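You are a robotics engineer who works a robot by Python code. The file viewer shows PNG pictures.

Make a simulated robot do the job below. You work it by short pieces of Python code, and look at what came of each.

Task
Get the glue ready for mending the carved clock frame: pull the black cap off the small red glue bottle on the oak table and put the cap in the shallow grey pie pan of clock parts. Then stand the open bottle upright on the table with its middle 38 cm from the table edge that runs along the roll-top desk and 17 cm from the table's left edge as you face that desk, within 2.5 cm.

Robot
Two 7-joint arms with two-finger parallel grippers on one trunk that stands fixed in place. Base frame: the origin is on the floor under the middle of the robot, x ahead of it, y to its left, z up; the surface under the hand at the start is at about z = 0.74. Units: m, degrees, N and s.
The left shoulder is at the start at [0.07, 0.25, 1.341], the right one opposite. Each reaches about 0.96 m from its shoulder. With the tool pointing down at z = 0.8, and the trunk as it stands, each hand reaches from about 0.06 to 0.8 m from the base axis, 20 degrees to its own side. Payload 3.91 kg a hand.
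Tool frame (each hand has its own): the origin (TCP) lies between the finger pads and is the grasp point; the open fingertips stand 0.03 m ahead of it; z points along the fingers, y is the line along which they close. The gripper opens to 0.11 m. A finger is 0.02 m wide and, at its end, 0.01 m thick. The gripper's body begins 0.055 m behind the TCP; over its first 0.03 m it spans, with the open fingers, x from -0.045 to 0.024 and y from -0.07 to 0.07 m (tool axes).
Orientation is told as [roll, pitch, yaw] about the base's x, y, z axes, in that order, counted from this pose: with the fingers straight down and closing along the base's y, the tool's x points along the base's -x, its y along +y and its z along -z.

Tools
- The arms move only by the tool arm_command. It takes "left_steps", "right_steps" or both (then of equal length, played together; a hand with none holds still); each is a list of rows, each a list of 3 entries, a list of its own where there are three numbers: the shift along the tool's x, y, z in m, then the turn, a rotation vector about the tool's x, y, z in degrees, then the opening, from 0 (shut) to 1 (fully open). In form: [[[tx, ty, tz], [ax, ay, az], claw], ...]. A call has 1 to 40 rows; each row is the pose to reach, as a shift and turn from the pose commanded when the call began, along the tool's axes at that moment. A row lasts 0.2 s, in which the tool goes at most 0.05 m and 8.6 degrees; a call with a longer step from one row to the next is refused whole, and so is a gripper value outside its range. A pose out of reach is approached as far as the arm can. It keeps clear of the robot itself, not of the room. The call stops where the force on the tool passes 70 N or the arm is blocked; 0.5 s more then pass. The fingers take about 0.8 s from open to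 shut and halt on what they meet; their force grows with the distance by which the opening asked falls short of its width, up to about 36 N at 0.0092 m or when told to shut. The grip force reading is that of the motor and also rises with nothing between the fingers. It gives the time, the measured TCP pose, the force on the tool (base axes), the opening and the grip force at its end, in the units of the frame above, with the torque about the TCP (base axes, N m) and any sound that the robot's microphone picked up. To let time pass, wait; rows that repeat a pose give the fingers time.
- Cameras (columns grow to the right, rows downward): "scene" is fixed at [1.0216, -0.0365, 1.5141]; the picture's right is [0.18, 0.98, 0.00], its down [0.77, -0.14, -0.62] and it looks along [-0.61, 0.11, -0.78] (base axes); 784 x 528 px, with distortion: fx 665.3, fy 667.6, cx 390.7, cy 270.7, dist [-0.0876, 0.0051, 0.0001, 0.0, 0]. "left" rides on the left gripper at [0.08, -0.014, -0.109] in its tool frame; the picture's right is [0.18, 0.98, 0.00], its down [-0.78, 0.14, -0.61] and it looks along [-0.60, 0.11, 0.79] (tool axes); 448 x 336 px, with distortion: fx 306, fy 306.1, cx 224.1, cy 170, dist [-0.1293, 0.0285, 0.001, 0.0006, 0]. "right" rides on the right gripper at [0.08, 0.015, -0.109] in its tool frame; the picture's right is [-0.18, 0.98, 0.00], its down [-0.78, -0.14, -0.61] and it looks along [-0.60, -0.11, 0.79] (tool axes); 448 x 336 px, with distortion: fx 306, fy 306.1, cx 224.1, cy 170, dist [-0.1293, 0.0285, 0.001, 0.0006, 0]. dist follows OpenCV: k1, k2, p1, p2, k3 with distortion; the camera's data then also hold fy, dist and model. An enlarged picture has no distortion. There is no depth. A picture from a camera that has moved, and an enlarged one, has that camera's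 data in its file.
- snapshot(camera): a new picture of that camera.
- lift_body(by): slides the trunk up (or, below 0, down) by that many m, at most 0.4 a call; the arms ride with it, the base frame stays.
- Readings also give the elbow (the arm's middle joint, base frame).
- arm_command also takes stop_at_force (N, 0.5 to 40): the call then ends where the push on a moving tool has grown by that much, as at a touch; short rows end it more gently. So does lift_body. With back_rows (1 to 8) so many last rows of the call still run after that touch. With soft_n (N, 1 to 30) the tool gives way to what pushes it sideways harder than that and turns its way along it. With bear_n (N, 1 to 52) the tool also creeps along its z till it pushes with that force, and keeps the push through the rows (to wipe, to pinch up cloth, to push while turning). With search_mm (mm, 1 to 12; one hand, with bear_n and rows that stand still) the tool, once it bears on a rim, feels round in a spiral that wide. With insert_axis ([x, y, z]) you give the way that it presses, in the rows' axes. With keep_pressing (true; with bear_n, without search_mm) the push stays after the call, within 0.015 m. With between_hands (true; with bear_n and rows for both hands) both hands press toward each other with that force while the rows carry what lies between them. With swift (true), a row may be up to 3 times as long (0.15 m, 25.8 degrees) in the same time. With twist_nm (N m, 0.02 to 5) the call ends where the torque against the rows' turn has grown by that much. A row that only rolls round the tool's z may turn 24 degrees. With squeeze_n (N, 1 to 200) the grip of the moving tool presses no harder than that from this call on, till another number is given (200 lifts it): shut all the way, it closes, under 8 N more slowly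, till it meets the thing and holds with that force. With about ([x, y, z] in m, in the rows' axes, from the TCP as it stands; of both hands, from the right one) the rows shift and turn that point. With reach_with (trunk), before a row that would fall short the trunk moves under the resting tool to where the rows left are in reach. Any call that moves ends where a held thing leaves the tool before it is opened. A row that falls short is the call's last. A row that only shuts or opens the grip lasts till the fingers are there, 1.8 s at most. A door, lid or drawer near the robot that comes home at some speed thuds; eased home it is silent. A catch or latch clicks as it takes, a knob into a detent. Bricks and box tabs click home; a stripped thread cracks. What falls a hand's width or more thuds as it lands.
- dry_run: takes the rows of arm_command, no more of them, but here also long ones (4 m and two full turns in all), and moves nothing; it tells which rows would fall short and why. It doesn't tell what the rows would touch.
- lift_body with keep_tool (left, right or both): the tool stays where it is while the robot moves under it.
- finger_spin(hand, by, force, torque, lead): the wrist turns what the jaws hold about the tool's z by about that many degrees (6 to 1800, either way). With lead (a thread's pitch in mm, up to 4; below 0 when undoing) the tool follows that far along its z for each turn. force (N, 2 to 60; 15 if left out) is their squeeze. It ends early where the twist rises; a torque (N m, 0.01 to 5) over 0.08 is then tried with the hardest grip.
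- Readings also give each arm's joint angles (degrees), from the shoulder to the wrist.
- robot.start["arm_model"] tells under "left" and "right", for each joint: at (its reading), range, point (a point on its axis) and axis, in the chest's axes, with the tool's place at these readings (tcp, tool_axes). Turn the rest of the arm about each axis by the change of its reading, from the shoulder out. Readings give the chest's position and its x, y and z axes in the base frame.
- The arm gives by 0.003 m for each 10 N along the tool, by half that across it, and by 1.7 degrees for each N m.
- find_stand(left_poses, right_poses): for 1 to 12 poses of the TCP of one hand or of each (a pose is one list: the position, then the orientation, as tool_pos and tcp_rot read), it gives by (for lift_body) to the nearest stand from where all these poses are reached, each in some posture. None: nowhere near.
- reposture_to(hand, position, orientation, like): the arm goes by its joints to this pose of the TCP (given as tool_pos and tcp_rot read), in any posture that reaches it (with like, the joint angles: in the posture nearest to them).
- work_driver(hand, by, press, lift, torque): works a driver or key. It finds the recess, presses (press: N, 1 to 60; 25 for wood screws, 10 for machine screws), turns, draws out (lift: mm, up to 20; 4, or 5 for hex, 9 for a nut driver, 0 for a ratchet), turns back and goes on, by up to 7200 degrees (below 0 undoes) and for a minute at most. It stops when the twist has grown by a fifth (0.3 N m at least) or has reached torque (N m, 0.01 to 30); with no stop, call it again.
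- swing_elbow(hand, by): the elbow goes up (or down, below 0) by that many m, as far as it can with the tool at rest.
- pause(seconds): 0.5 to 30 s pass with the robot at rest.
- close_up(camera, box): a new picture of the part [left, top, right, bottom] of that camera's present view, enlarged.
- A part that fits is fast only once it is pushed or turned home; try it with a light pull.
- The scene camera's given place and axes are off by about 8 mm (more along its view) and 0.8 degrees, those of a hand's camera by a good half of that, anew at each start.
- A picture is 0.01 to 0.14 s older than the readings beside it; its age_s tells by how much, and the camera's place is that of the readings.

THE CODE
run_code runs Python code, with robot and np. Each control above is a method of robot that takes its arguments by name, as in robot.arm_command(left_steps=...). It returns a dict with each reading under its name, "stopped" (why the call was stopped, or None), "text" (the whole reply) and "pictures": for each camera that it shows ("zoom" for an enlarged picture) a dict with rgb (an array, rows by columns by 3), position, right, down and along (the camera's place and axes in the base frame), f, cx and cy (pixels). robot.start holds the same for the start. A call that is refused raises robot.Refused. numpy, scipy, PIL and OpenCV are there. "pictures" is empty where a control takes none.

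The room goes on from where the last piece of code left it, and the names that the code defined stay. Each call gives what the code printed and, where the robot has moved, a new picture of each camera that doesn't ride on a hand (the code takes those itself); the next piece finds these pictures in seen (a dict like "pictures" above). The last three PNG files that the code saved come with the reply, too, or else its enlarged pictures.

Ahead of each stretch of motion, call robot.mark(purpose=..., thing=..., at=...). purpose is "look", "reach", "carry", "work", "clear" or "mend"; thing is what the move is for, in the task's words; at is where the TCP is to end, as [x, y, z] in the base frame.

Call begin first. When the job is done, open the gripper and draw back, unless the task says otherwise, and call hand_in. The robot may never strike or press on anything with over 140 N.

Request:
begin()

```text
The code runs in /workdir/runs/start0.
time_s: 0.0
left_tool_pos: [0.6383, 0.3123, 1.0164]
left_tcp_rot: [0.0, 0.0, 0.0]
left_wrist_force: [-1.1, -0.5, 0.4]
left_torque: [0.01, -0.02, -0.01]
left_gripper_width: 0.1101
left_finger_force: 0.1
left_joint angles: [57.1, 44.5, -59.8, 88.1, 66.8, -94.5, 36.5]
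left_elbow: [0.3231, 0.519, 1.1901]
right_tool_pos: [0.6793, -0.2172, 1.028]
right_tcp_rot: [0.0, 0.1, 0.0]
right_wrist_force: [0.1, 0.6, 0.0]
right_torque: [0.03, 0.0, -0.01]
right_gripper_width: 0.1098
right_finger_force: 0.0
right_joint angles: [64.4, 32.6, -66.3, 79.8, 67.2, -94.6, 41.8]
right_elbow: [0.388, -0.4488, 1.2022]
trunk travel left (down, up): [-0.776, 0.164]
chest position: [0.006, 0.0007, 1.3398]
chest axes: [[1.0, 0.0, -0.0044], [0.0, 1.0, -0.0004], [0.0044, 0.0004, 1.0]]
at 0 s; pictures: scene
```

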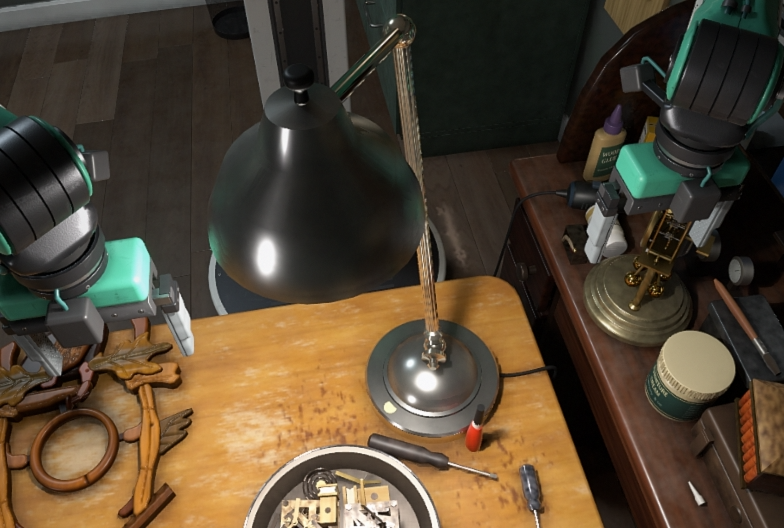

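```python
from PIL import Image
import cv2, json
print(robot.start.keys())
print(robot.start["arm_model"])
def save(p,name,scale=1):
    im=Image.fromarray(np.asarray(p['rgb']).astype(np.uint8))
    if scale!=1: im=im.resize((int(im.width*scale),int(im.height*scale)),Image.LANCZOS)
    im.save(name)
S0=robot.snapshot(camera='scene')['pictures']['scene']
L0=robot.snapshot(camera='left')['pictures']['left']
R0=robot.snapshot(camera='right')['pictures']['right']
for p in (S0,L0,R0): print({k:v for k,v in p.items() if k!='rgb'})
save(S0,'s0.png',2);save(L0,'l0.png',2);save(R0,'r0.png',2)
```

```text
dict_keys(['stopped', 'text', 'time_s', 'left_tool_pos', 'left_tcp_rot', 'left_wrist_force', 'left_torque', 'left_gripper_width', 'left_finger_force', 'left_joint angles', 'left_elbow', 'right_tool_pos', 'right_tcp_rot', 'right_wrist_force', 'right_torque', 'right_gripper_width', 'right_finger_force', 'right_joint angles', 'right_elbow', 'trunk travel left (down, up)', 'chest position', 'chest axes', 'pictures', 'arm_model'])
{'left': {'at': [57.1, 44.46, -59.79, 88.11, 66.81, -94.48, 36.52], 'range': [[-66.0, 170.0], [-23.0, 147.0], [-147.0, 147.0], [2.0, 144.0], [-164.0, 164.0], [-115.0, 115.0], [-172.0, 172.0]], 'point': [[0.0641, 0.1739, 0.0007], [0.0641, 0.2495, 0.0007], [0.1362, 0.3336, -0.0455], [0.3201, 0.5174, -0.1513], [0.4264, 0.4615, -0.1491], [0.6278, 0.3122, -0.1279], [0.6283, 0.3123, -0.1829]], 'axis': [[0.0, -1.0, -0.0004], [0.5395, -0.0003, 0.842], [-0.601, -0.7005, 0.3848], [-0.1694, -0.3588, -0.9179], [-0.8005, 0.5934, -0.0842], [-0.5951, -0.8036, -0.005], [-0.0079, -0.0003, 1.0]], 'slides': [False, False, False, False, False, False, False], 'tcp': [0.6293, 0.3123, -0.3179], 'tool_axes': [[-1.0, 0.0001, -0.0079], [0.0001, 1.0, 0.0003], [0.0079, 0.0003, -1.0]]},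 'right': {'at': [64.41, 32.64, -66.35, 79.84, 67.17, -94.56, 41.76], 'range': [[-66.0, 170.0], [-23.0, 147.0], [-147.0, 147.0], [2.0, 144.0], [-164.0, 164.0], [-115.0, 115.0], [-172.0, 172.0]], 'point': [[0.0641, -0.1749, 0.0006], [0.0641, -0.2505, 0.0005], [0.1554, -0.3152, -0.0427], [0.3809, -0.4508, -0.1407], [0.4816, -0.3855, -0.1382], [0.6685, -0.2184, -0.1167], [0.669, -0.2184, -0.1717]], 'axis': [[0.0, -1.0, -0.0004], [-0.428, 0.0003, -0.9038], [0.761, -0.5393, -0.3606], [0.1965, -0.3381, 0.9204], [0.7428, 0.6641, 0.0854], [0.6662, -0.7458, 0.0053], [0.008, 0.0, -1.0]], 'slides': [False, False, False, False, False, False, False], 'tcp': [0.67, -0.2184, -0.3067], 'tool_axes': [[-1.0, -0.0003, -0.008], [-0.0003, 1.0, 0.0], [0.008, 0.0, -1.0]]}}
{'position': array([ 1.0216, -0.0365,  1.5141]), 'right': array([0.1765, 0.9843, 0.    ]), 'down': array([ 0.7722, -0.1385, -0.6201]), 'along': array([-0.6104,  0.1094, -0.7845]), 'f': 665.3, 'cx': 390.7, 'cy': 270.7, 'fy': 667.6, 'dist': array([-0.0876,  0.0051,  0.0001,  0.    ,  0.    ]), 'model': 'radial', 'age_s': 0.078}
{'position': array([0.5575, 0.2981, 1.1252]), 'right': array([-1.782e-01,  9.840e-01,  4.000e-04]), 'down': array([0.7764, 0.1403, 0.6143]), 'along': array([ 0.6045,  0.1097, -0.7891]), 'f': 306.0, 'cx': 224.1, 'cy': 170.0, 'fy': 306.1, 'dist': array([-0.1293,  0.0285,  0.001 ,  0.0006,  0.    ]), 'model': 'radial', 'age_s': 0.051}
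{'position': array([ 0.5982, -0.2032,  1.137 ]), 'right': array([ 0.1786,  0.9839, -0.0019]), 'down': array([ 0.776 , -0.1396,  0.6151]), 'along': array([ 0.605 , -0.1114, -0.7884]), 'f': 306.0, 'cx': 224.1, 'cy': 170.0, 'fy': 306.1, 'dist': array([-0.1293,  0.0285,  0.001 ,  0.0006,  0.    ]), 'model': 'radial', 'age_s': 0.021}
at 0 s; pictures: s0.png, l0.png, r0.png
```

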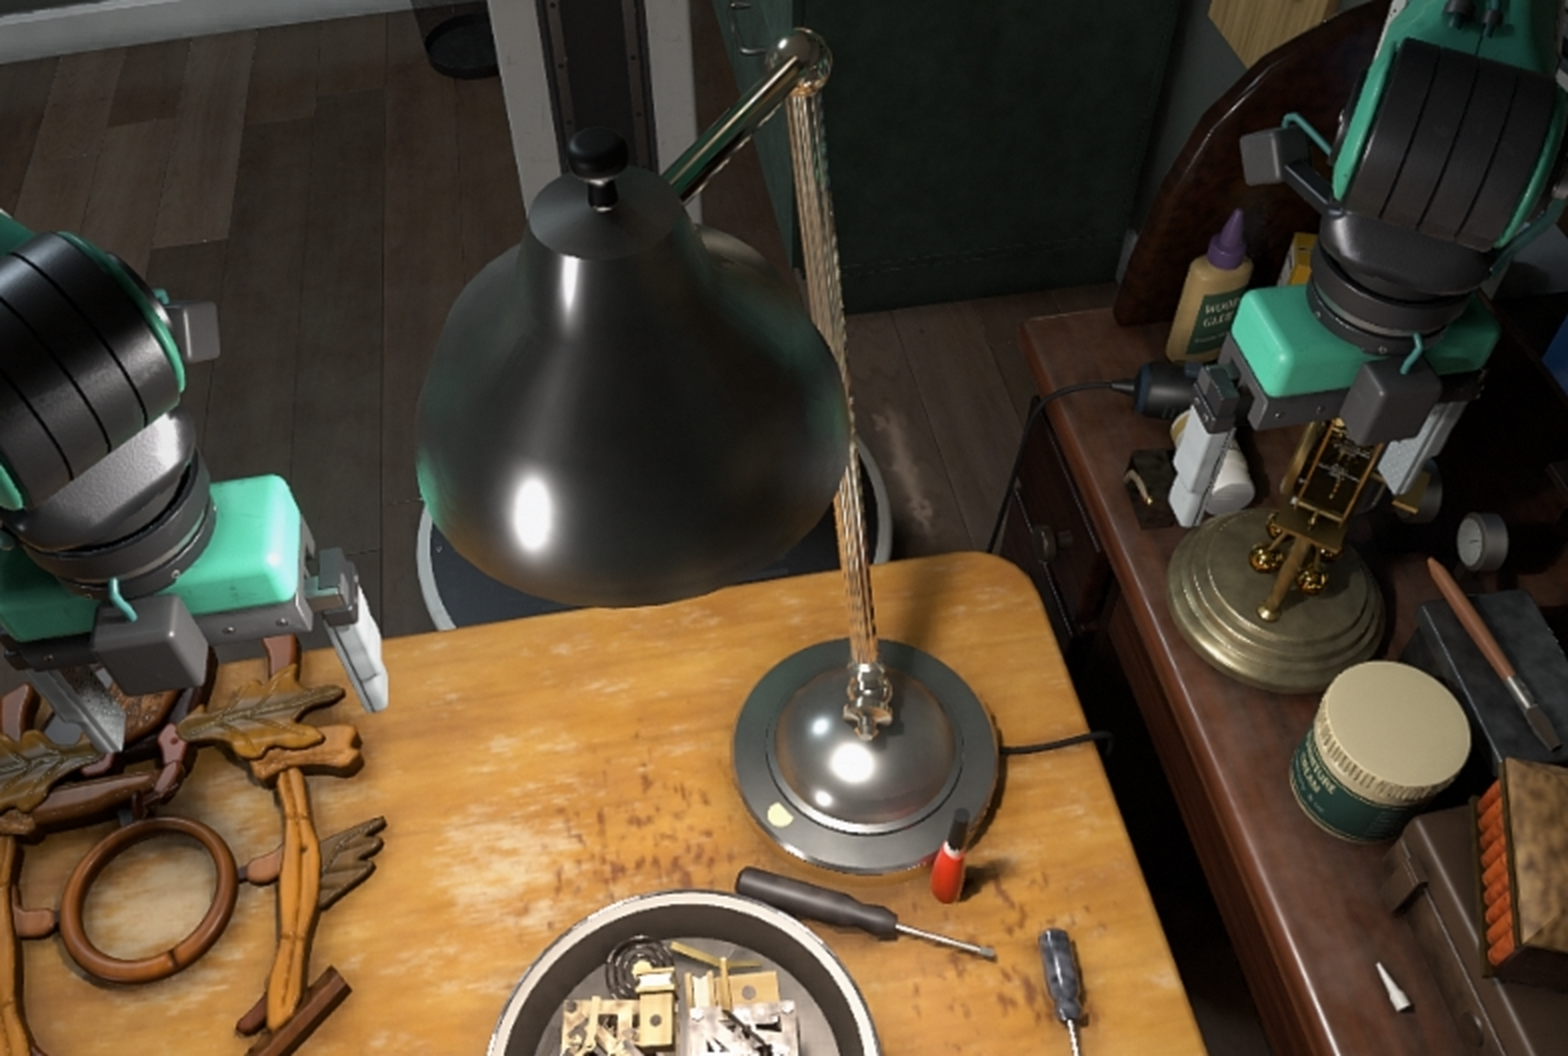

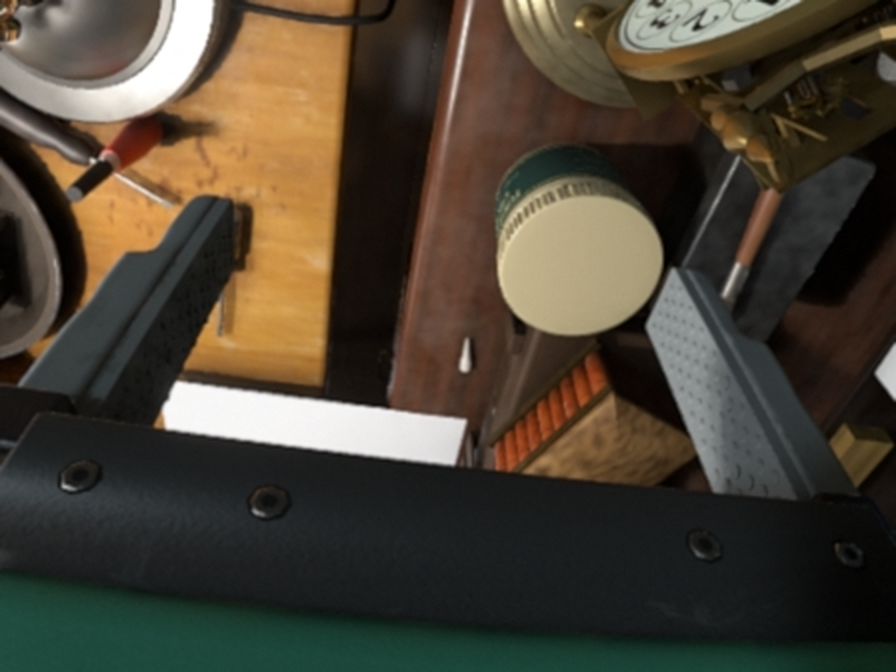

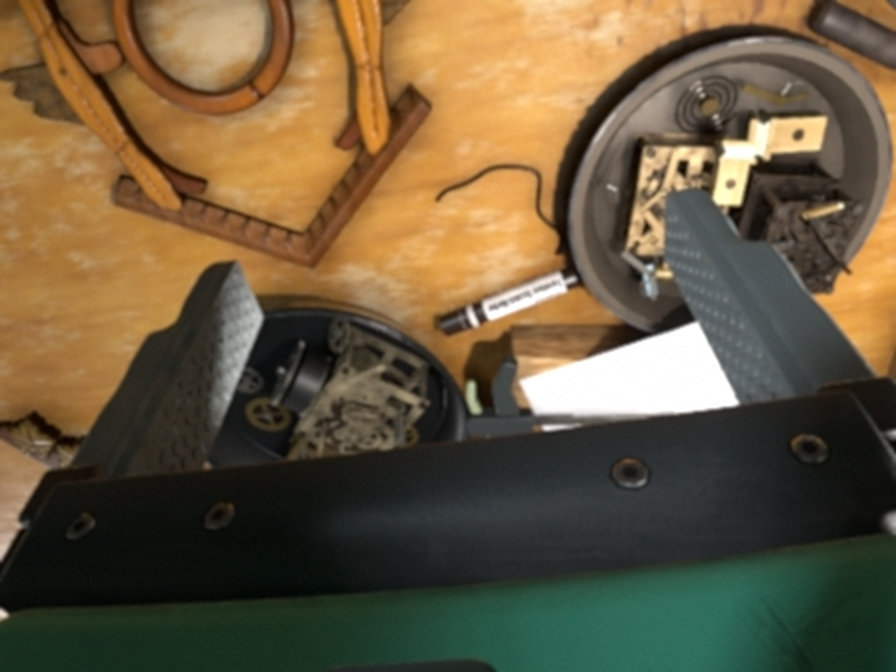

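```python
def ray(p,u,v):
    K=np.array([[p['f'],0,p['cx']],[0,p.get('fy',p['f']),p['cy']],[0,0,1.]])
    d=np.array(p['dist'],float) if p.get('dist') is not None else np.zeros(5)
    x,y=cv2.undistortPointsIter(np.array([[[u,v]]],float),K,d,None,None,(cv2.TERM_CRITERIA_COUNT|cv2.TERM_CRITERIA_EPS,50,1e-9))[0,0]
    r=np.array(p['right'])*x+np.array(p['down'])*y+np.array(p['along'])
    return np.array(p['position'],float),r/np.linalg.norm(r)
def bp(p,u,v,z=0.74):
    o,r=ray(p,u,v); return o+r*(z-o[2])/r[2]
def proj(p,X):
    X=np.atleast_2d(np.array(X,float))-p['position']
    c=np.stack([X@p['right'],X@p['down'],X@p['along']],1)
    K=np.array([[p['f'],0,p['cx']],[0,p.get('fy',p['f']),p['cy']],[0,0,1.]])
    d=np.array(p['dist'],float) if p.get('dist') is not None else np.zeros(5)
    return cv2.projectPoints(c,np.zeros(3),np.zeros(3),K,d)[0][:,0]
def tri(*obs):
    A=np.zeros((3,3));b=np.zeros(3);rs=[]
    for p,u,v in obs:
        o,r=ray(p,u,v);M=np.eye(3)-np.outer(r,r);A+=M;b+=M@o;rs.append((o,M))
    X=np.linalg.solve(A,b)
    return X,[float(np.linalg.norm(M@(X-o))) for o,M in rs]
np.set_printoptions(precision=4,suppress=True)
for n,(u,v) in dict(e1=(386,637),e2=(560,615),e3=(740,587),e4=(960,552),d1=(1040,600),d2=(1100,752),d3=(1202,1056),bottle=(946,895),lampbase=(866,755),panl=(490,1056),panr=(880,1056)).items():
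    print(n,bp(S0,u/2,v/2))
print('cap top',tri((S0,961/2,815/2),(L0,73/2,195/2)))
print('bottle base',tri((S0,946/2,892/2),(L0,152/2,130/2)))
print('nozzle tip',tri((S0,1377/2,963/2),(L0,467/2,338/2)))
print('screwdr tip',tri((S0,995/2,956/2),(L0,178/2,205/2)))
for (u,v) in [(352,30),(340,200),(325,386),(200,374)]: print(bp(L0,u/2,v/2))
Z1=robot.close_up(camera='scene',box=[430,385,520,475])['pictures']['zoom']
Z2=robot.close_up(camera='left',box=[20,40,110,120])['pictures']['zoom']
print(Z1['rgb'].shape,Z2['rgb'].shape)
save(Z1,'z1.png');save(Z2,'z2.png')
```

```text
e1 [ 0.4545 -0.219   0.74  ]
e2 [ 0.457  -0.0956  0.74  ]
e3 [0.4552 0.0346 0.74  ]
e4 [0.4523 0.1995 0.74  ]
d1 [0.5048 0.2451 0.74  ]
d2 [0.6314 0.2482 0.74  ]
d3 [0.8343 0.2442 0.74  ]
bottle [0.71   0.1225 0.74  ]
lampbase [0.6054 0.0948 0.74  ]
panl [ 0.7604 -0.1603  0.74  ]
panr [0.7989 0.0609 0.74  ]
cap top (array([0.7111, 0.125 , 0.8437]), [0.00522085355806999, 0.005220853558070001])
bottle base (array([0.7121, 0.1266, 0.7416]), [0.005112455558448496, 0.005112455558448597])
nozzle tip (array([0.815 , 0.3543, 0.7798]), [0.005003816866904323, 0.005003816866904305])
screwdr tip (array([0.7598, 0.1438, 0.7501]), [0.005212770287946091, 0.005212770287946247])
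[0.6353 0.2548 0.74  ]
[0.7464 0.2572 0.74  ]
[0.9201 0.2571 0.74  ]
[0.9263 0.1497 0.74  ]
(527, 784, 3) (333, 448, 3)
at 0 s; pictures: z1.png, z2.png
```

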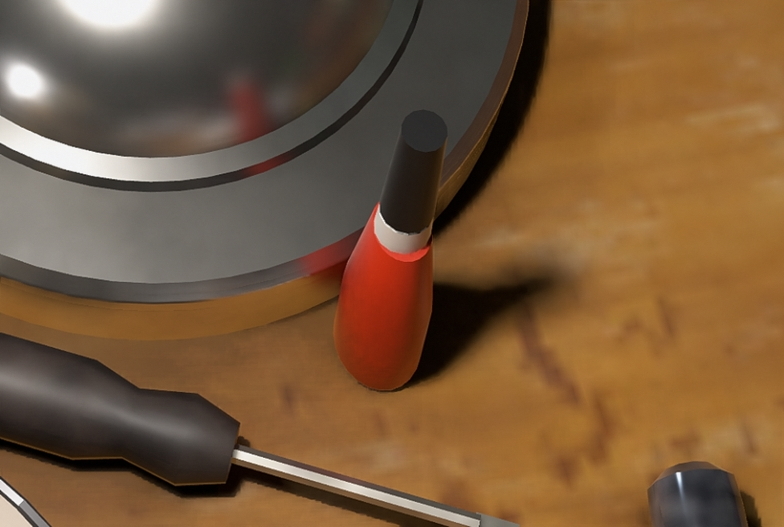

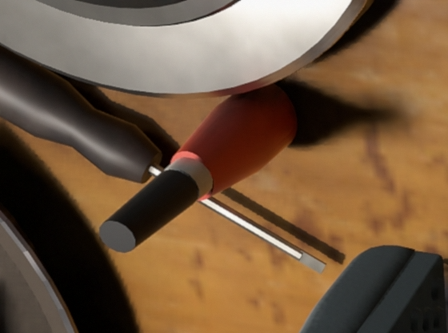

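```python
for p in (Z1,Z2): print({k:v for k,v in p.items() if k!='rgb'})
from scipy.spatial.transform import Rotation as Rot
R_0=np.diag([-1.,1,-1])
def Rof(rpy): return Rot.from_euler('xyz',rpy,degrees=True).as_matrix()@R_0
def rpyof(R): return Rot.from_matrix(R@R_0.T).as_euler('xyz',degrees=True)
def zoom(cam,box): return robot.close_up(camera=cam,box=box)['pictures']['zoom']
def overlay(p,pts,name,scale=1,lines=()):
    im=np.asarray(p['rgb']).astype(np.uint8).copy()
    im=cv2.resize(im,None,fx=scale,fy=scale,interpolation=cv2.INTER_CUBIC)
    for X in pts:
        u,v=(proj(p,X)[0]+0.5)*scale-0.5
        if abs(u)<5000 and abs(v)<5000: cv2.circle(im,(int(round(u)),int(round(v))),3,(255,0,255),-1)
    for Ln in lines:
        q=(proj(p,Ln)+0.5)*scale-0.5
        cv2.polylines(im,[np.round(q).astype(np.int32)],False,(0,255,255),1,cv2.LINE_AA)
    Image.fromarray(im).save(name)
st=robot.start
def tips(side,st):
    P=np.array(st[side+'_tool_pos']);R=Rof(st[side+'_tcp_rot']);w=st[side+'_gripper_width']/2
    return [np.array([P+R@np.array([x,s*y,0.03]) for x,y in [(-.01,w),(.01,w),(.01,w+.01),(-.01,w+.01),(-.01,w)]]) for s in (-1,1)]
ZA=zoom('scene',[570,160,750,280]);ZB=zoom('scene',[10,260,210,394])
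overlay(ZA,[],'a.png',1.5,tips('left',st));overlay(ZB,[],'b.png',1.5,tips('right',st))
ZC=zoom('scene',[180,0,640,310]);save(ZC,'c.png',1.5)
```

```text
{'position': array([ 1.0216, -0.0365,  1.5141]), 'right': array([0.1765, 0.9843, 0.    ]), 'down': array([ 0.7722, -0.1385, -0.6201]), 'along': array([-0.6104,  0.1094, -0.7845]), 'f': 3821.8, 'cx': -97.1, 'cy': -656.1, 'age_s': 0.078}
{'position': array([0.5575, 0.2981, 1.1252]), 'right': array([-0.1782,  0.984 ,  0.0004]), 'down': array([0.7764, 0.1403, 0.6143]), 'along': array([ 0.6045,  0.1097, -0.7891]), 'f': 1123.4, 'cx': 846.7, 'cy': 520.8, 'age_s': 0.051}
at 0 s; pictures: a.png, b.png, c.png
```

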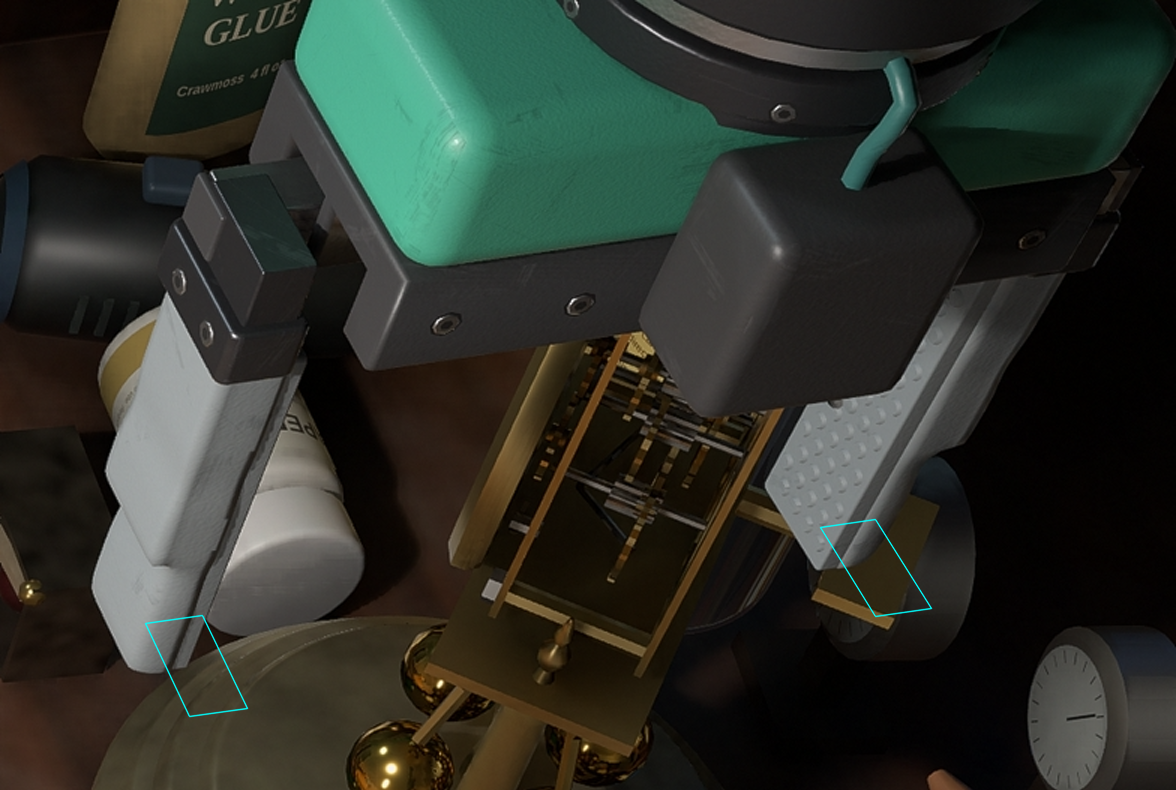

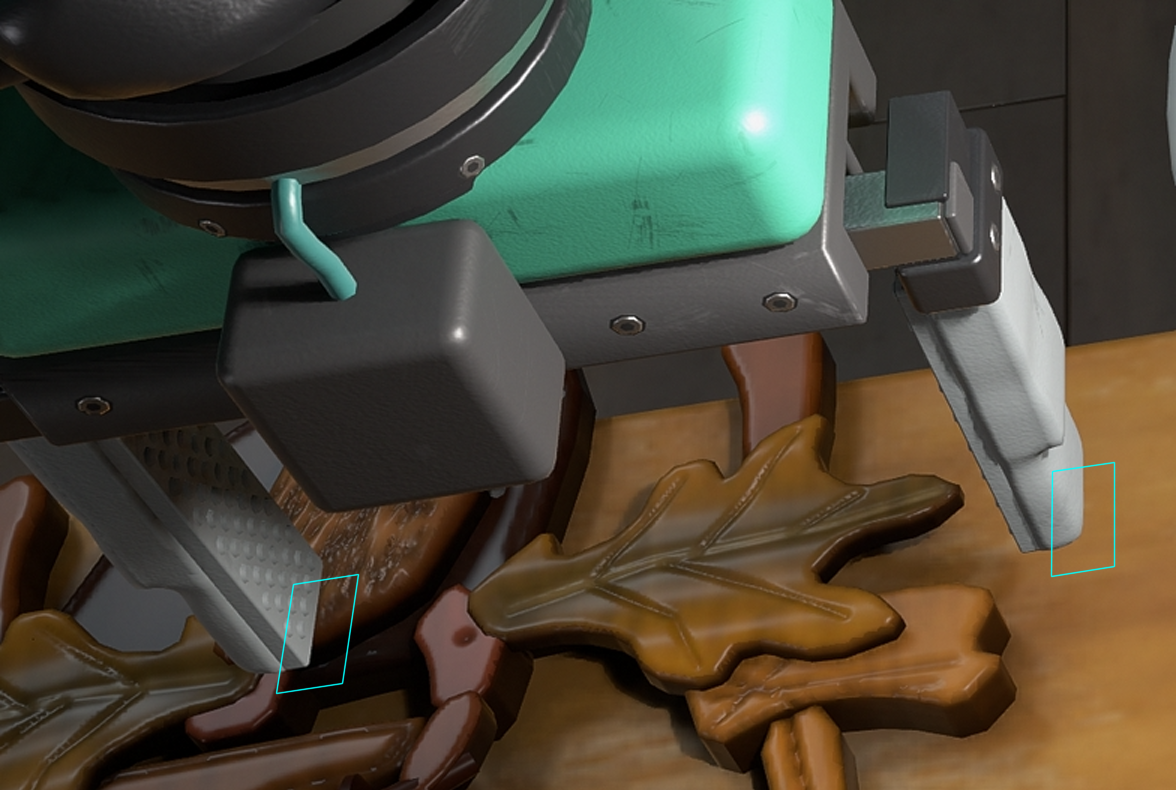

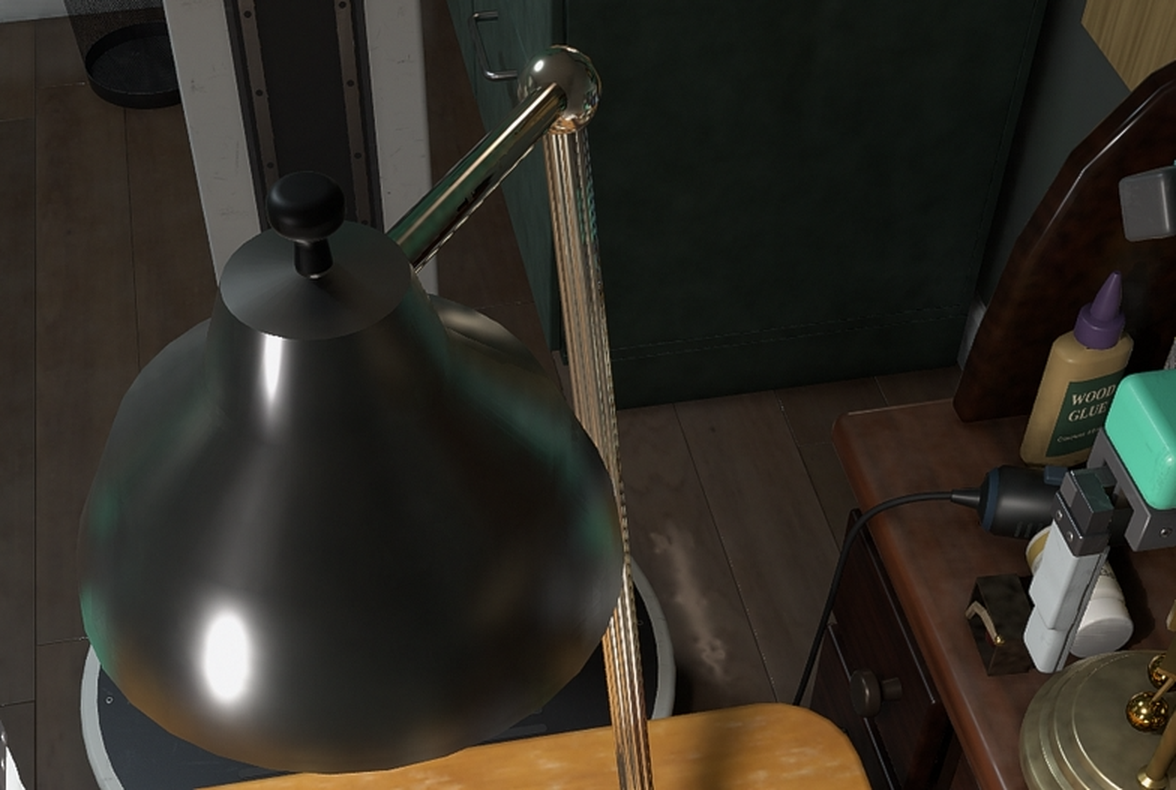

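```python
LA=zoom('left',[0,0,200,150]);LB=zoom('left',[200,60,400,210]);SA=zoom('scene',[340,300,680,528])
overlay(LA,[],'a.png',2.5,tips('left',st));overlay(LB,[],'b.png',2.5,tips('left',st));overlay(SA,[],'c.png',1.5)
```

```text
at 0 s; pictures: a.png, b.png, c.png
```

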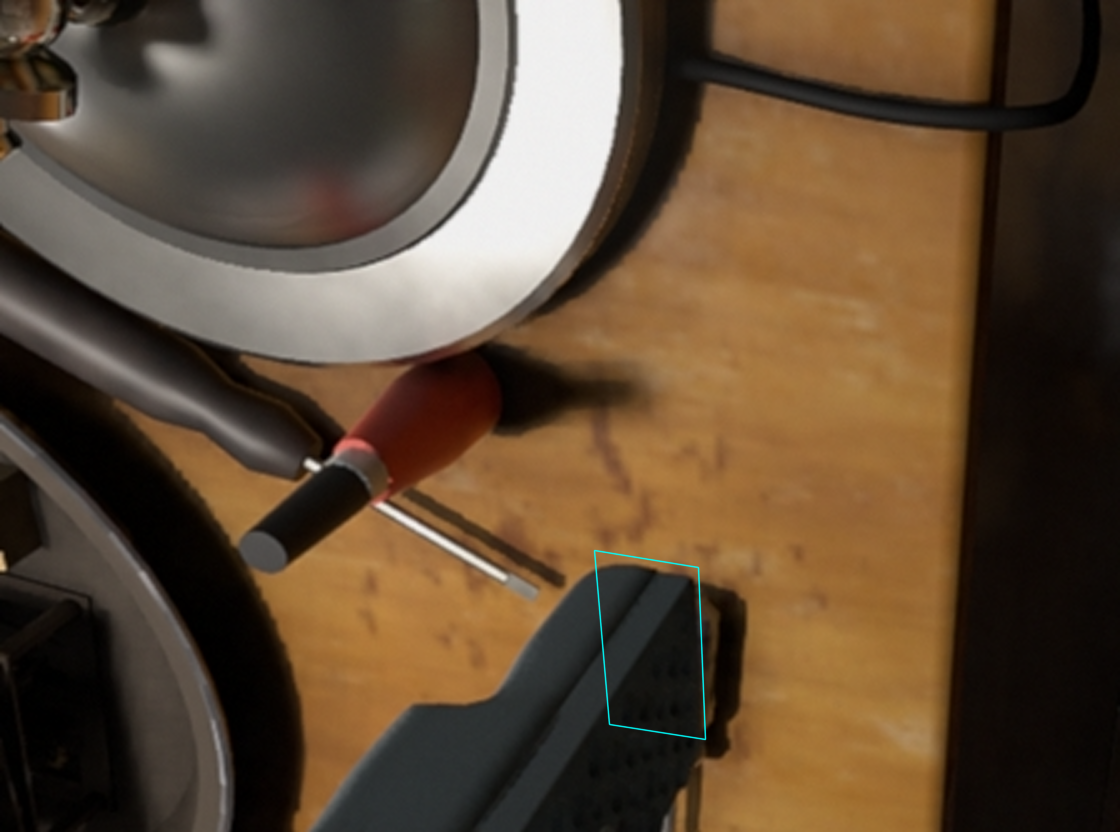

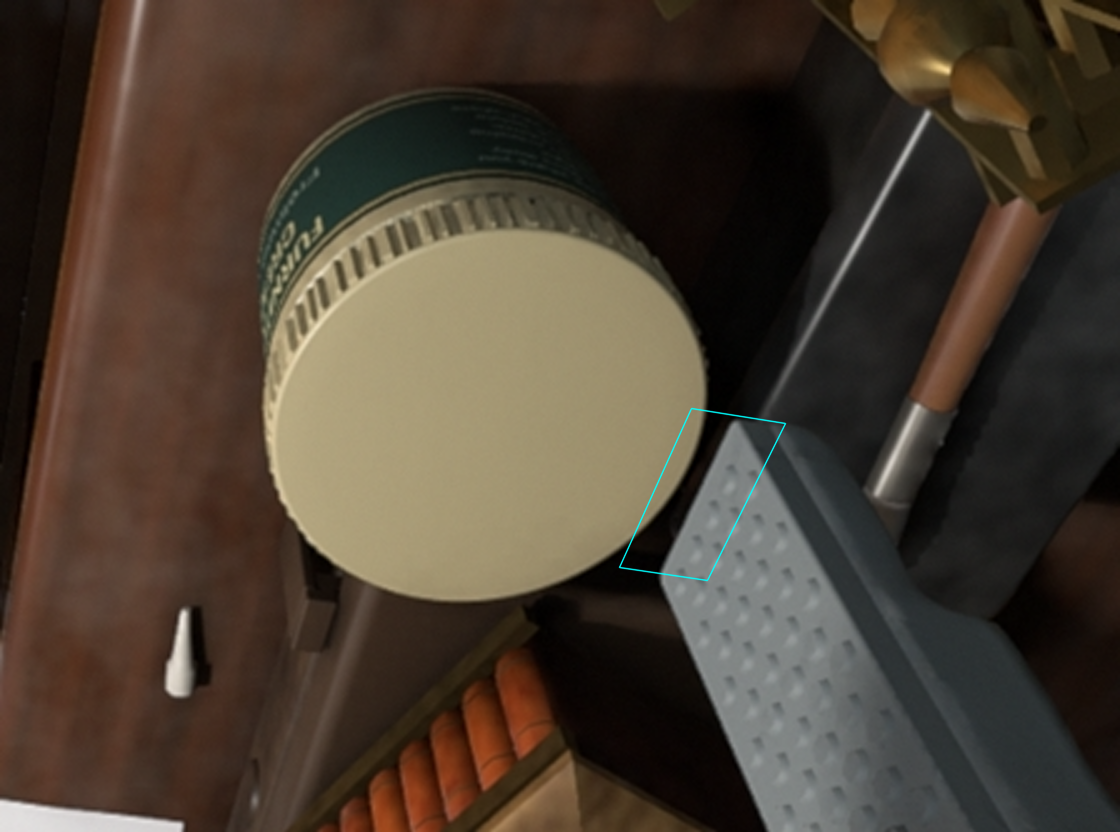

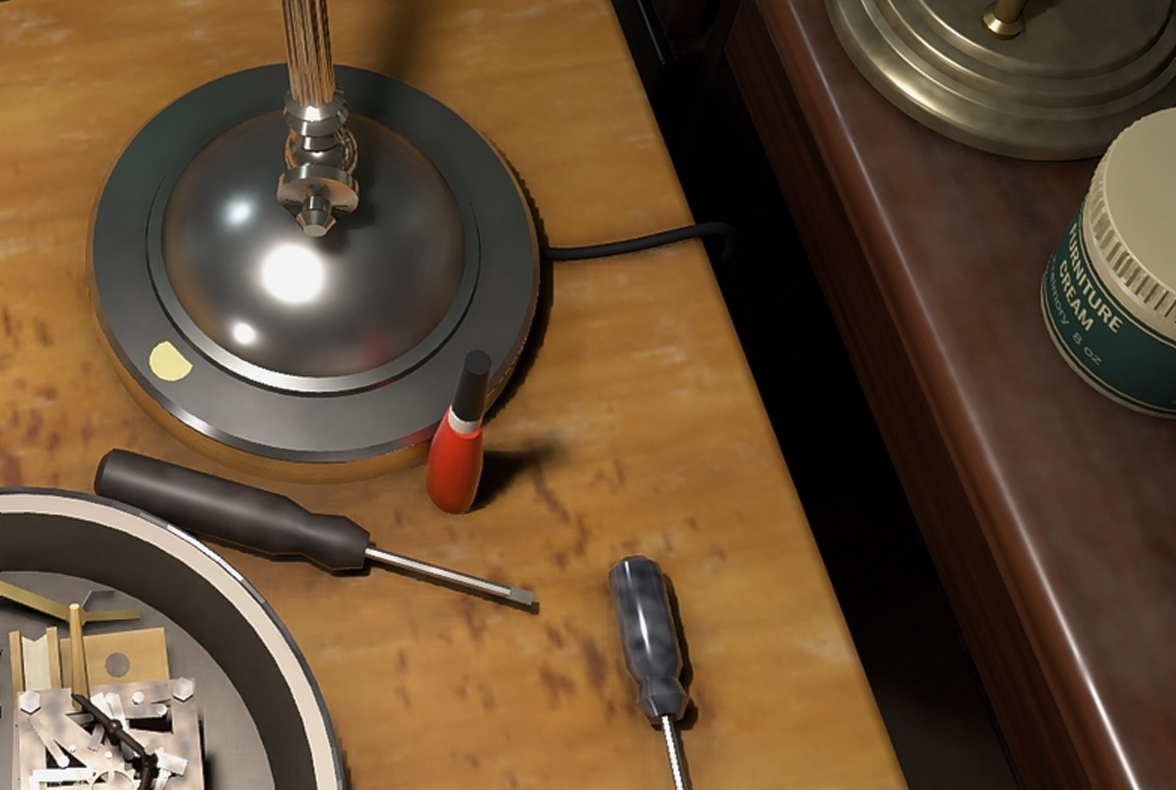

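```python
RA=zoom('right',[20,0,250,172]);RB=zoom('right',[230,0,448,164]);SB=zoom('scene',[0,340,280,528])
overlay(RA,[],'d.png',2.5,tips('right',st));overlay(RB,[],'e.png',2.5,tips('right',st));overlay(SB,[],'f.png',1.5)
```

```text
at 0 s; pictures: d.png, e.png, f.png
```

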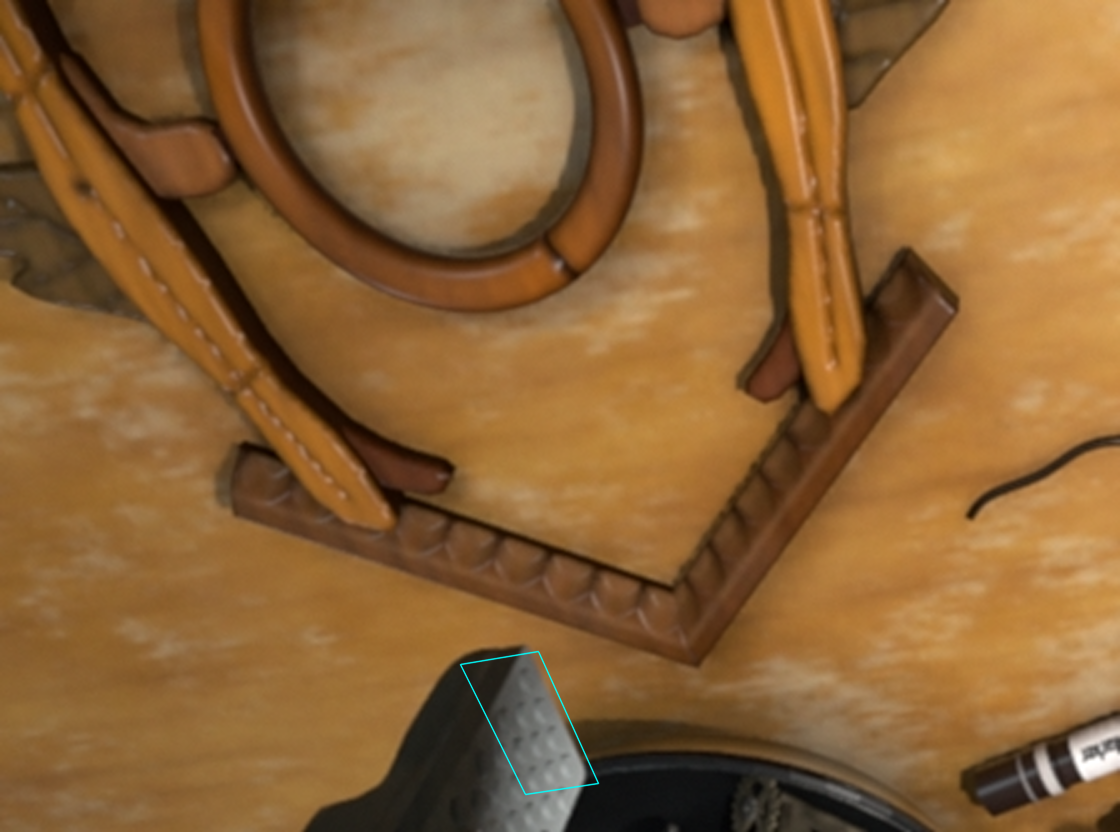

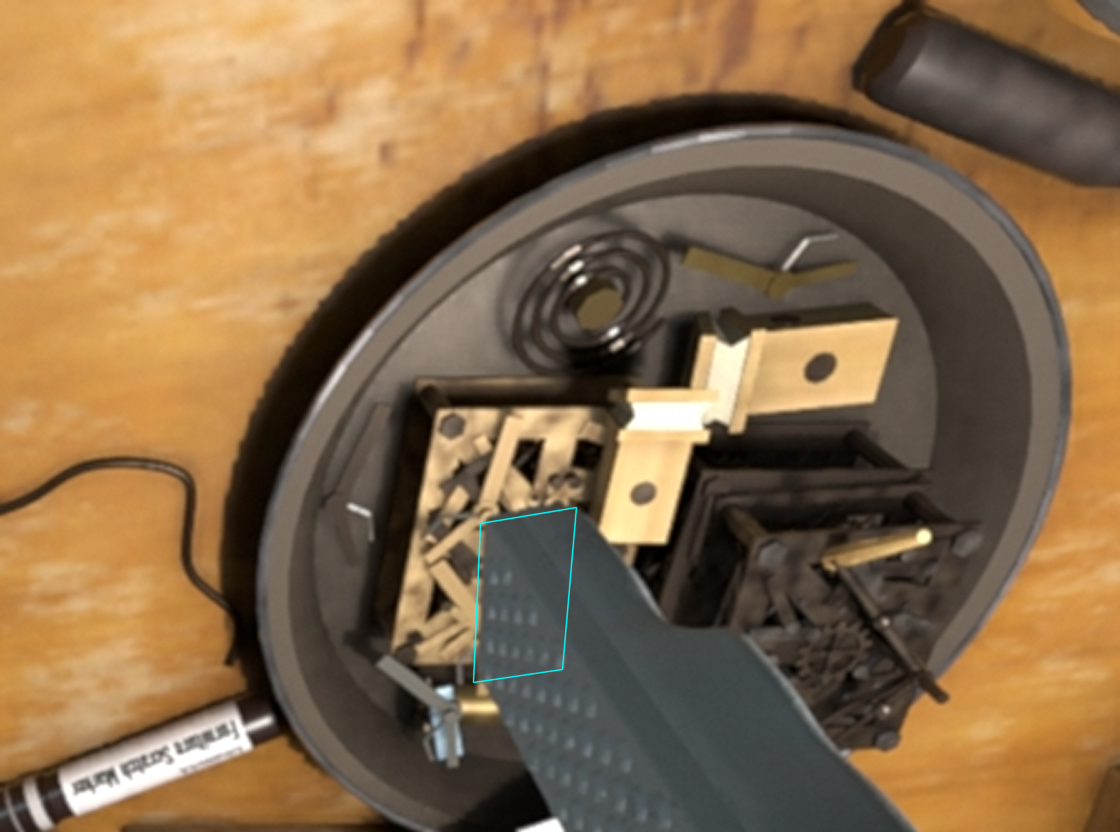

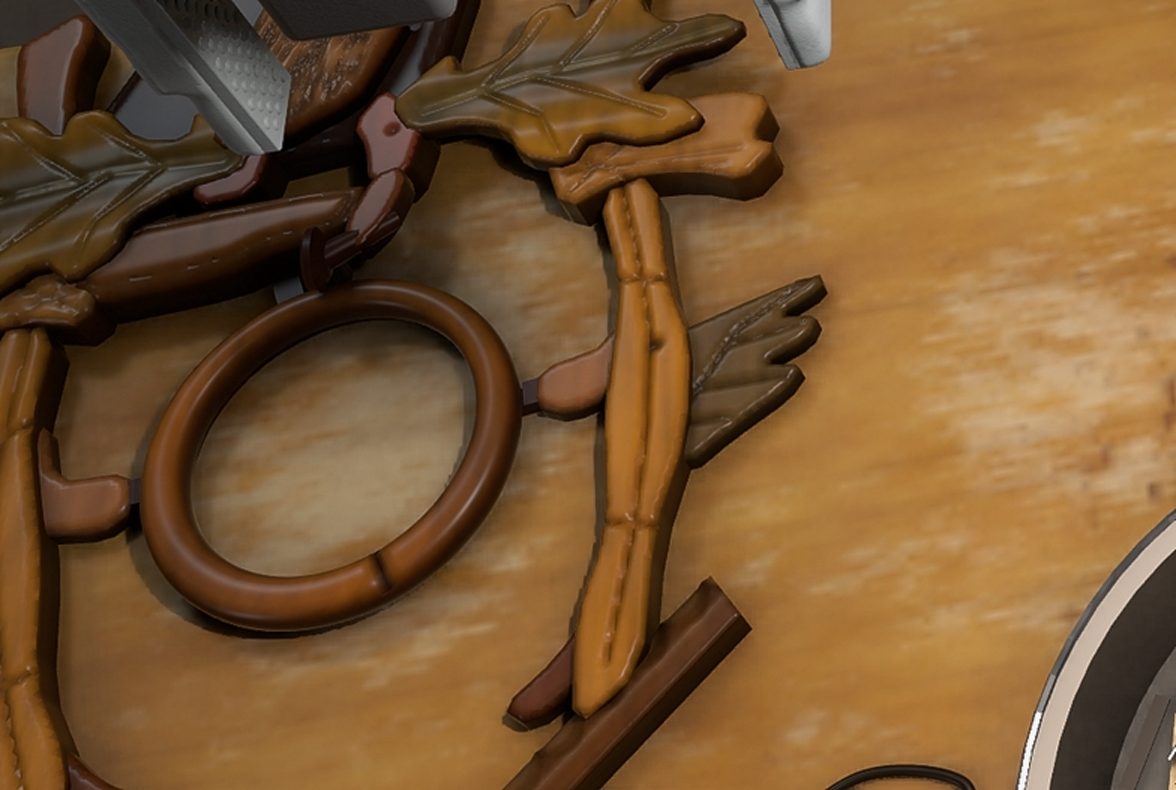

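```python
SC=zoom('scene',[235,385,447,528]);SD=zoom('scene',[570,320,784,528])
overlay(SC,[],'g.png',1.5);overlay(SD,[],'h.png',1.5)
```

```text
at 0 s; pictures: g.png, h.png
```

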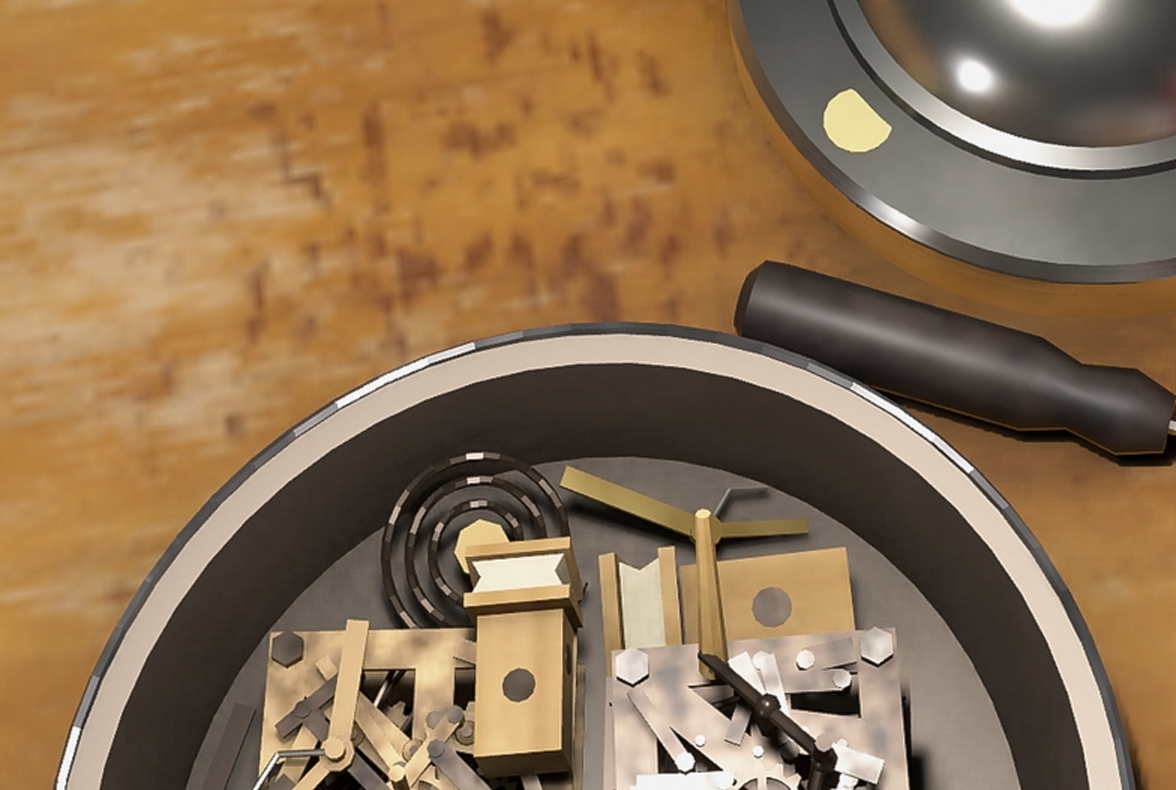

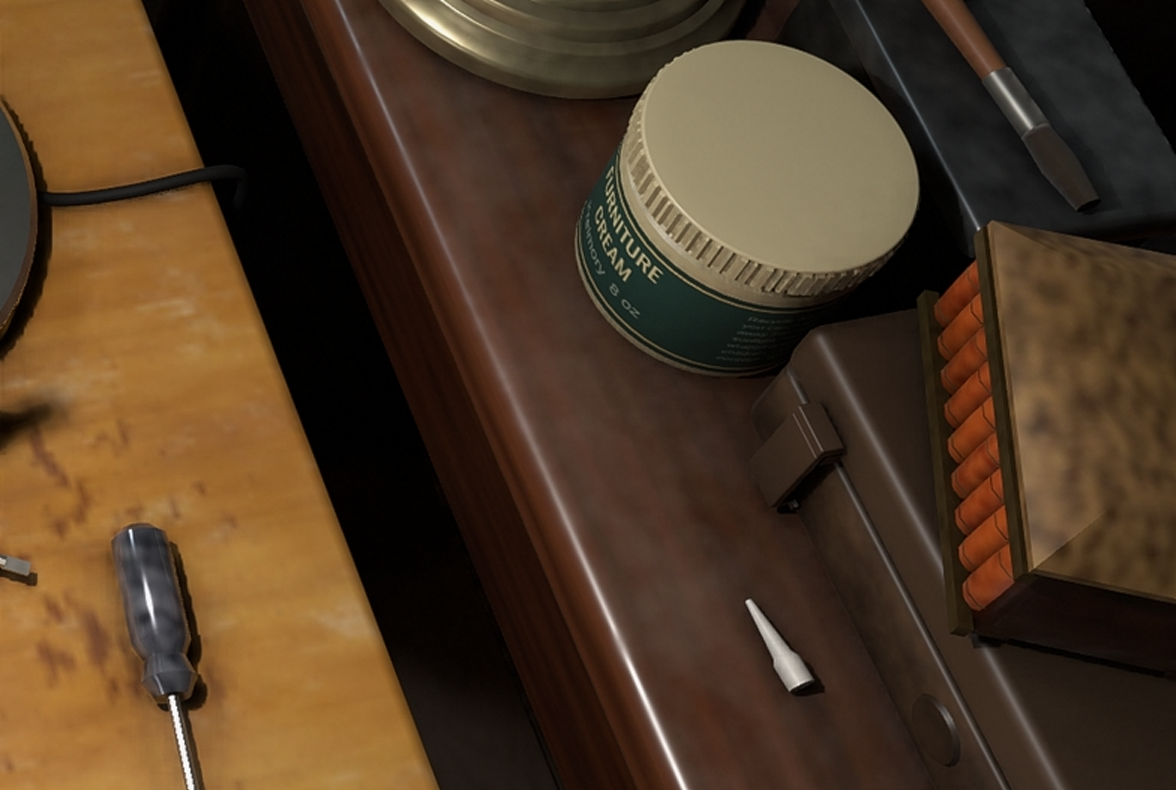

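```python
from scipy.optimize import least_squares
def px(u,v,s): return np.array([(u+.5)/s-.5,(v+.5)/s-.5])
camof={}
for n,ps in dict(scene=[S0,Z1,ZA,ZB,ZC,SA,SB,SC,SD],left=[L0,Z2,LA,LB],right=[R0,RA,RB]).items():
    for p in ps: p['cam']=n
def corr(p,c):
    B=np.stack([p['right'],p['down'],p['along']],1)
    U,_,Vt=np.linalg.svd(B);B=U@Vt
    B2=B@Rot.from_rotvec(c[3:6]).as_matrix()
    q=dict(p);q['position']=p['position']+B@c[:3];q['right'],q['down'],q['along']=B2.T
    return q
# fingertip obs: (pic,px,side,sx,sy,state)
FO=[(LA,px(692,577,2.5),'left',1,-1),(LB,px(736,421,2.5),'left',1,1),(LB,px(660,579,2.5),'left',-1,1),
(RA,px(527,646,2.5),'right',1,-1),(RA,px(587,779,2.5),'right',-1,-1),(RB,px(484,520,2.5),'right',1,1),(RB,px(478,678,2.5),'right',-1,1),
(ZA,px(187,666,1.5),'left',-1,-1),(ZA,px(766,484,1.5),'left',1,1),(ZA,px(817,570,1.5),'left',-1,1),
(ZB,px(320,560,1.5),'right',1,-1),(ZB,px(309,665,1.5),'right',-1,-1),(ZB,px(1021,550,1.5),'right',-1,1)]
FO=[f+(st,) for f in FO]
TP={'cap':[(Z1,px(424,131,1)),(Z2,px(117,236,1))],
'sdtip':[(SA,px(533,598,1.5)),(LA,px(535,593,2.5))],
'sdroot':[(SA,px(367,551,1.5)),(LA,px(306,463,2.5))],
'noz':[(SD,px(749,601,1.5)),(LB,px(186,607,2.5))],
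'ferr':[(SD,px(995,73,1.5)),(LB,px(932,405,2.5))],
'T1':[(SA,px(660,491,1.5)),(LA,px(798,552,2.5))],
'T2':[(SA,px(693,523,1.5)),(LA,px(818,600,2.5))],
'T3':[(SA,px(565,520,1.5)),(LA,px(626,488,2.5))],
'roof':[(SD,px(990,222,1.5)),(LB,px(575,752,2.5))],
'hole1':[(SC,px(772,607,1.5)),(RB,px(820,367,2.5))],
'hole2':[(SC,px(518,684,1.5)),(RB,px(643,493,2.5))],
'hex1':[(SC,px(287,648,1.5)),(RB,px(452,426,2.5))],
'hex2':[(SC,px(876,644,1.5)),(RB,px(965,545,2.5))],
'hex3':[(SC,px(632,665,1.5)),(RB,px(771,555,2.5))],
'pin':[(SC,px(703,514,1.5)),(RB,px(923,537,2.5))],
'T4':[(SC,px(234,425,1.5)),(RB,px(386,152,2.5))],
'fc1':[(SB,px(750,628,1.5)),(RA,px(957,304,2.5))],
'fc2':[(SB,px(710,578,1.5)),(RA,px(907,250,2.5))],
'crack':[(SB,px(381,572,1.5)),(RA,px(560,258,2.5))],
'x1':[(SB,px(634,525,1.5)),(RA,px(817,212,2.5))],
'x2':[(SB,px(18,682,1.5)),(RA,px(243,382,2.5))],
'lever':[(SC,px(807,526,1.5)),(RB,px(855,268,2.5))],
'lever2':[(SC,px(564,477,1.5)),(RB,px(686,257,2.5))]}
def bundle(FO,TP):
    names=list(TP);ci=dict(scene=0,left=6,right=12)
    X0=np.concatenate([np.zeros(18),[0.0015,0.01,0.03,0.74]]+[tri(*[(p,*q) for p,q in TP[n]])[0] for n in names])
    def res(x):
        r=[]
        for n,i in ci.items():
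            k=1 if n=='scene' else .55
            r+=list(x[i:i+3]/(np.array([.005,.005,.008])*k))+list(x[i+3:i+6]/(np.radians(.5)*k))
        dw,h,tz,zt=x[18:22]
        r+=[(dw-.001)/.002,(h-.01)/.001,(tz-.03)/.0007,(zt-.74)/.006]
        def e(p,q,X):
            sg=p['f']*(0.0007 if p['cam']=='scene' else 0.0016)
            return list((proj(corr(p,x[ci[p['cam']]:ci[p['cam']]+6]),X)[0]-q)/sg)
        for p,q,side,sx,sy,s in FO:
            X=np.array(s[side+'_tool_pos'])+Rof(s[side+'_tcp_rot'])@np.array([sx*h,sy*(s[side+'_gripper_width']/2+dw),tz])
            r+=list(np.array(e(p,q,X))*(0.5 if p['cam']=='scene' else 1))
        for j,n in enumerate(names):
            X=x[22+3*j:25+3*j]
            for p,q in TP[n]: r+=e(p,q,X)
            if n[0]=='T': r.append((X[2]-zt)/.0003)
        return np.array(r)
    s=least_squares(res,X0,loss='soft_l1',x_scale=0.01)
    x=s.x;cov=np.linalg.inv(s.jac.T@s.jac);sd=np.sqrt(np.diag(cov))
    print('cost',s.cost,len(s.fun),'max',np.abs(s.fun).max())
    C={n:x[i:i+6] for n,i in ci.items()}
    for n in C: print(n,C[n][:3],np.degrees(C[n][3:]))
    print(x[18:22],sd[18:22])
    P={n:x[22+3*j:25+3*j] for j,n in enumerate(names)}
    for j,n in enumerate(names): print(n,P[n],sd[22+3*j:25+3*j])
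    return C,P
C,PT=bundle(FO,TP)
def cc(p): return corr(p,C[p['cam']])
```

```text
cost 62.87843675223657 144 max 17.165921806340705
scene [ 0.0064  0.0028 -0.0043] [-0.1666  0.1161  0.5078]
left [-0.0014 -0.0014  0.005 ] [ 0.1229 -0.2229  0.1541]
right [ 0.0004 -0.0002  0.001 ] [-0.217   0.0527 -0.1407]
[0.0006 0.0098 0.0298 0.7398] [0.0003 0.0001 0.0007 0.0018]
cap [0.7141 0.1278 0.8393] [0.0008 0.0007 0.0014]
sdtip [0.7632 0.1433 0.7494] [0.0011 0.0009 0.0021]
sdroot [0.7361 0.0903 0.7502] [0.0011 0.0008 0.002 ]
noz [0.8226 0.3578 0.77  ] [0.0011 0.0013 0.002 ]
ferr [0.6931 0.4824 0.8409] [0.0008 0.0014 0.0017]
T1 [0.7319 0.2096 0.7399] [0.0014 0.0014 0.0019]
T2 [0.7453 0.2148 0.7399] [0.0013 0.0016 0.0019]
T3 [0.7339 0.1656 0.7397] [0.0012 0.0008 0.0018]
roof [0.7609 0.4224 0.8821] [0.0008 0.001  0.0013]
hole1 [ 0.7628 -0.0034  0.7593] [0.0011 0.0006 0.002 ]
hole2 [ 0.778  -0.0575  0.7859] [0.001  0.0006 0.0018]
hex1 [ 0.7568 -0.1041  0.7714] [0.001  0.0006 0.0019]
hex2 [0.7926 0.0131 0.8127] [0.0009 0.0007 0.0017]
hex3 [ 0.7874 -0.0343  0.812 ] [0.0009 0.0006 0.0017]
pin [ 0.7715 -0.0165  0.8417] [0.0008 0.0006 0.0015]
T4 [ 0.6932 -0.1146  0.7398] [0.0011 0.0006 0.0018]
fc1 [ 0.7143 -0.2356  0.7426] [0.0012 0.0008 0.0023]
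fc2 [ 0.6972 -0.2469  0.7437] [0.0012 0.0008 0.0023]
crack [ 0.6805 -0.3407  0.7514] [0.0012 0.0012 0.0025]
x1 [ 0.6809 -0.2671  0.7538] [0.0011 0.0009 0.0023]
x2 [ 0.696  -0.4395  0.7557] [0.0013 0.0019 0.0025]
lever [0.7423 0.0075 0.7466] [0.0011 0.0007 0.0021]
lever2 [ 0.7269 -0.043   0.76  ] [0.0011 0.0006 0.0019]
at 0 s; pictures: none, as the robot has not moved
```

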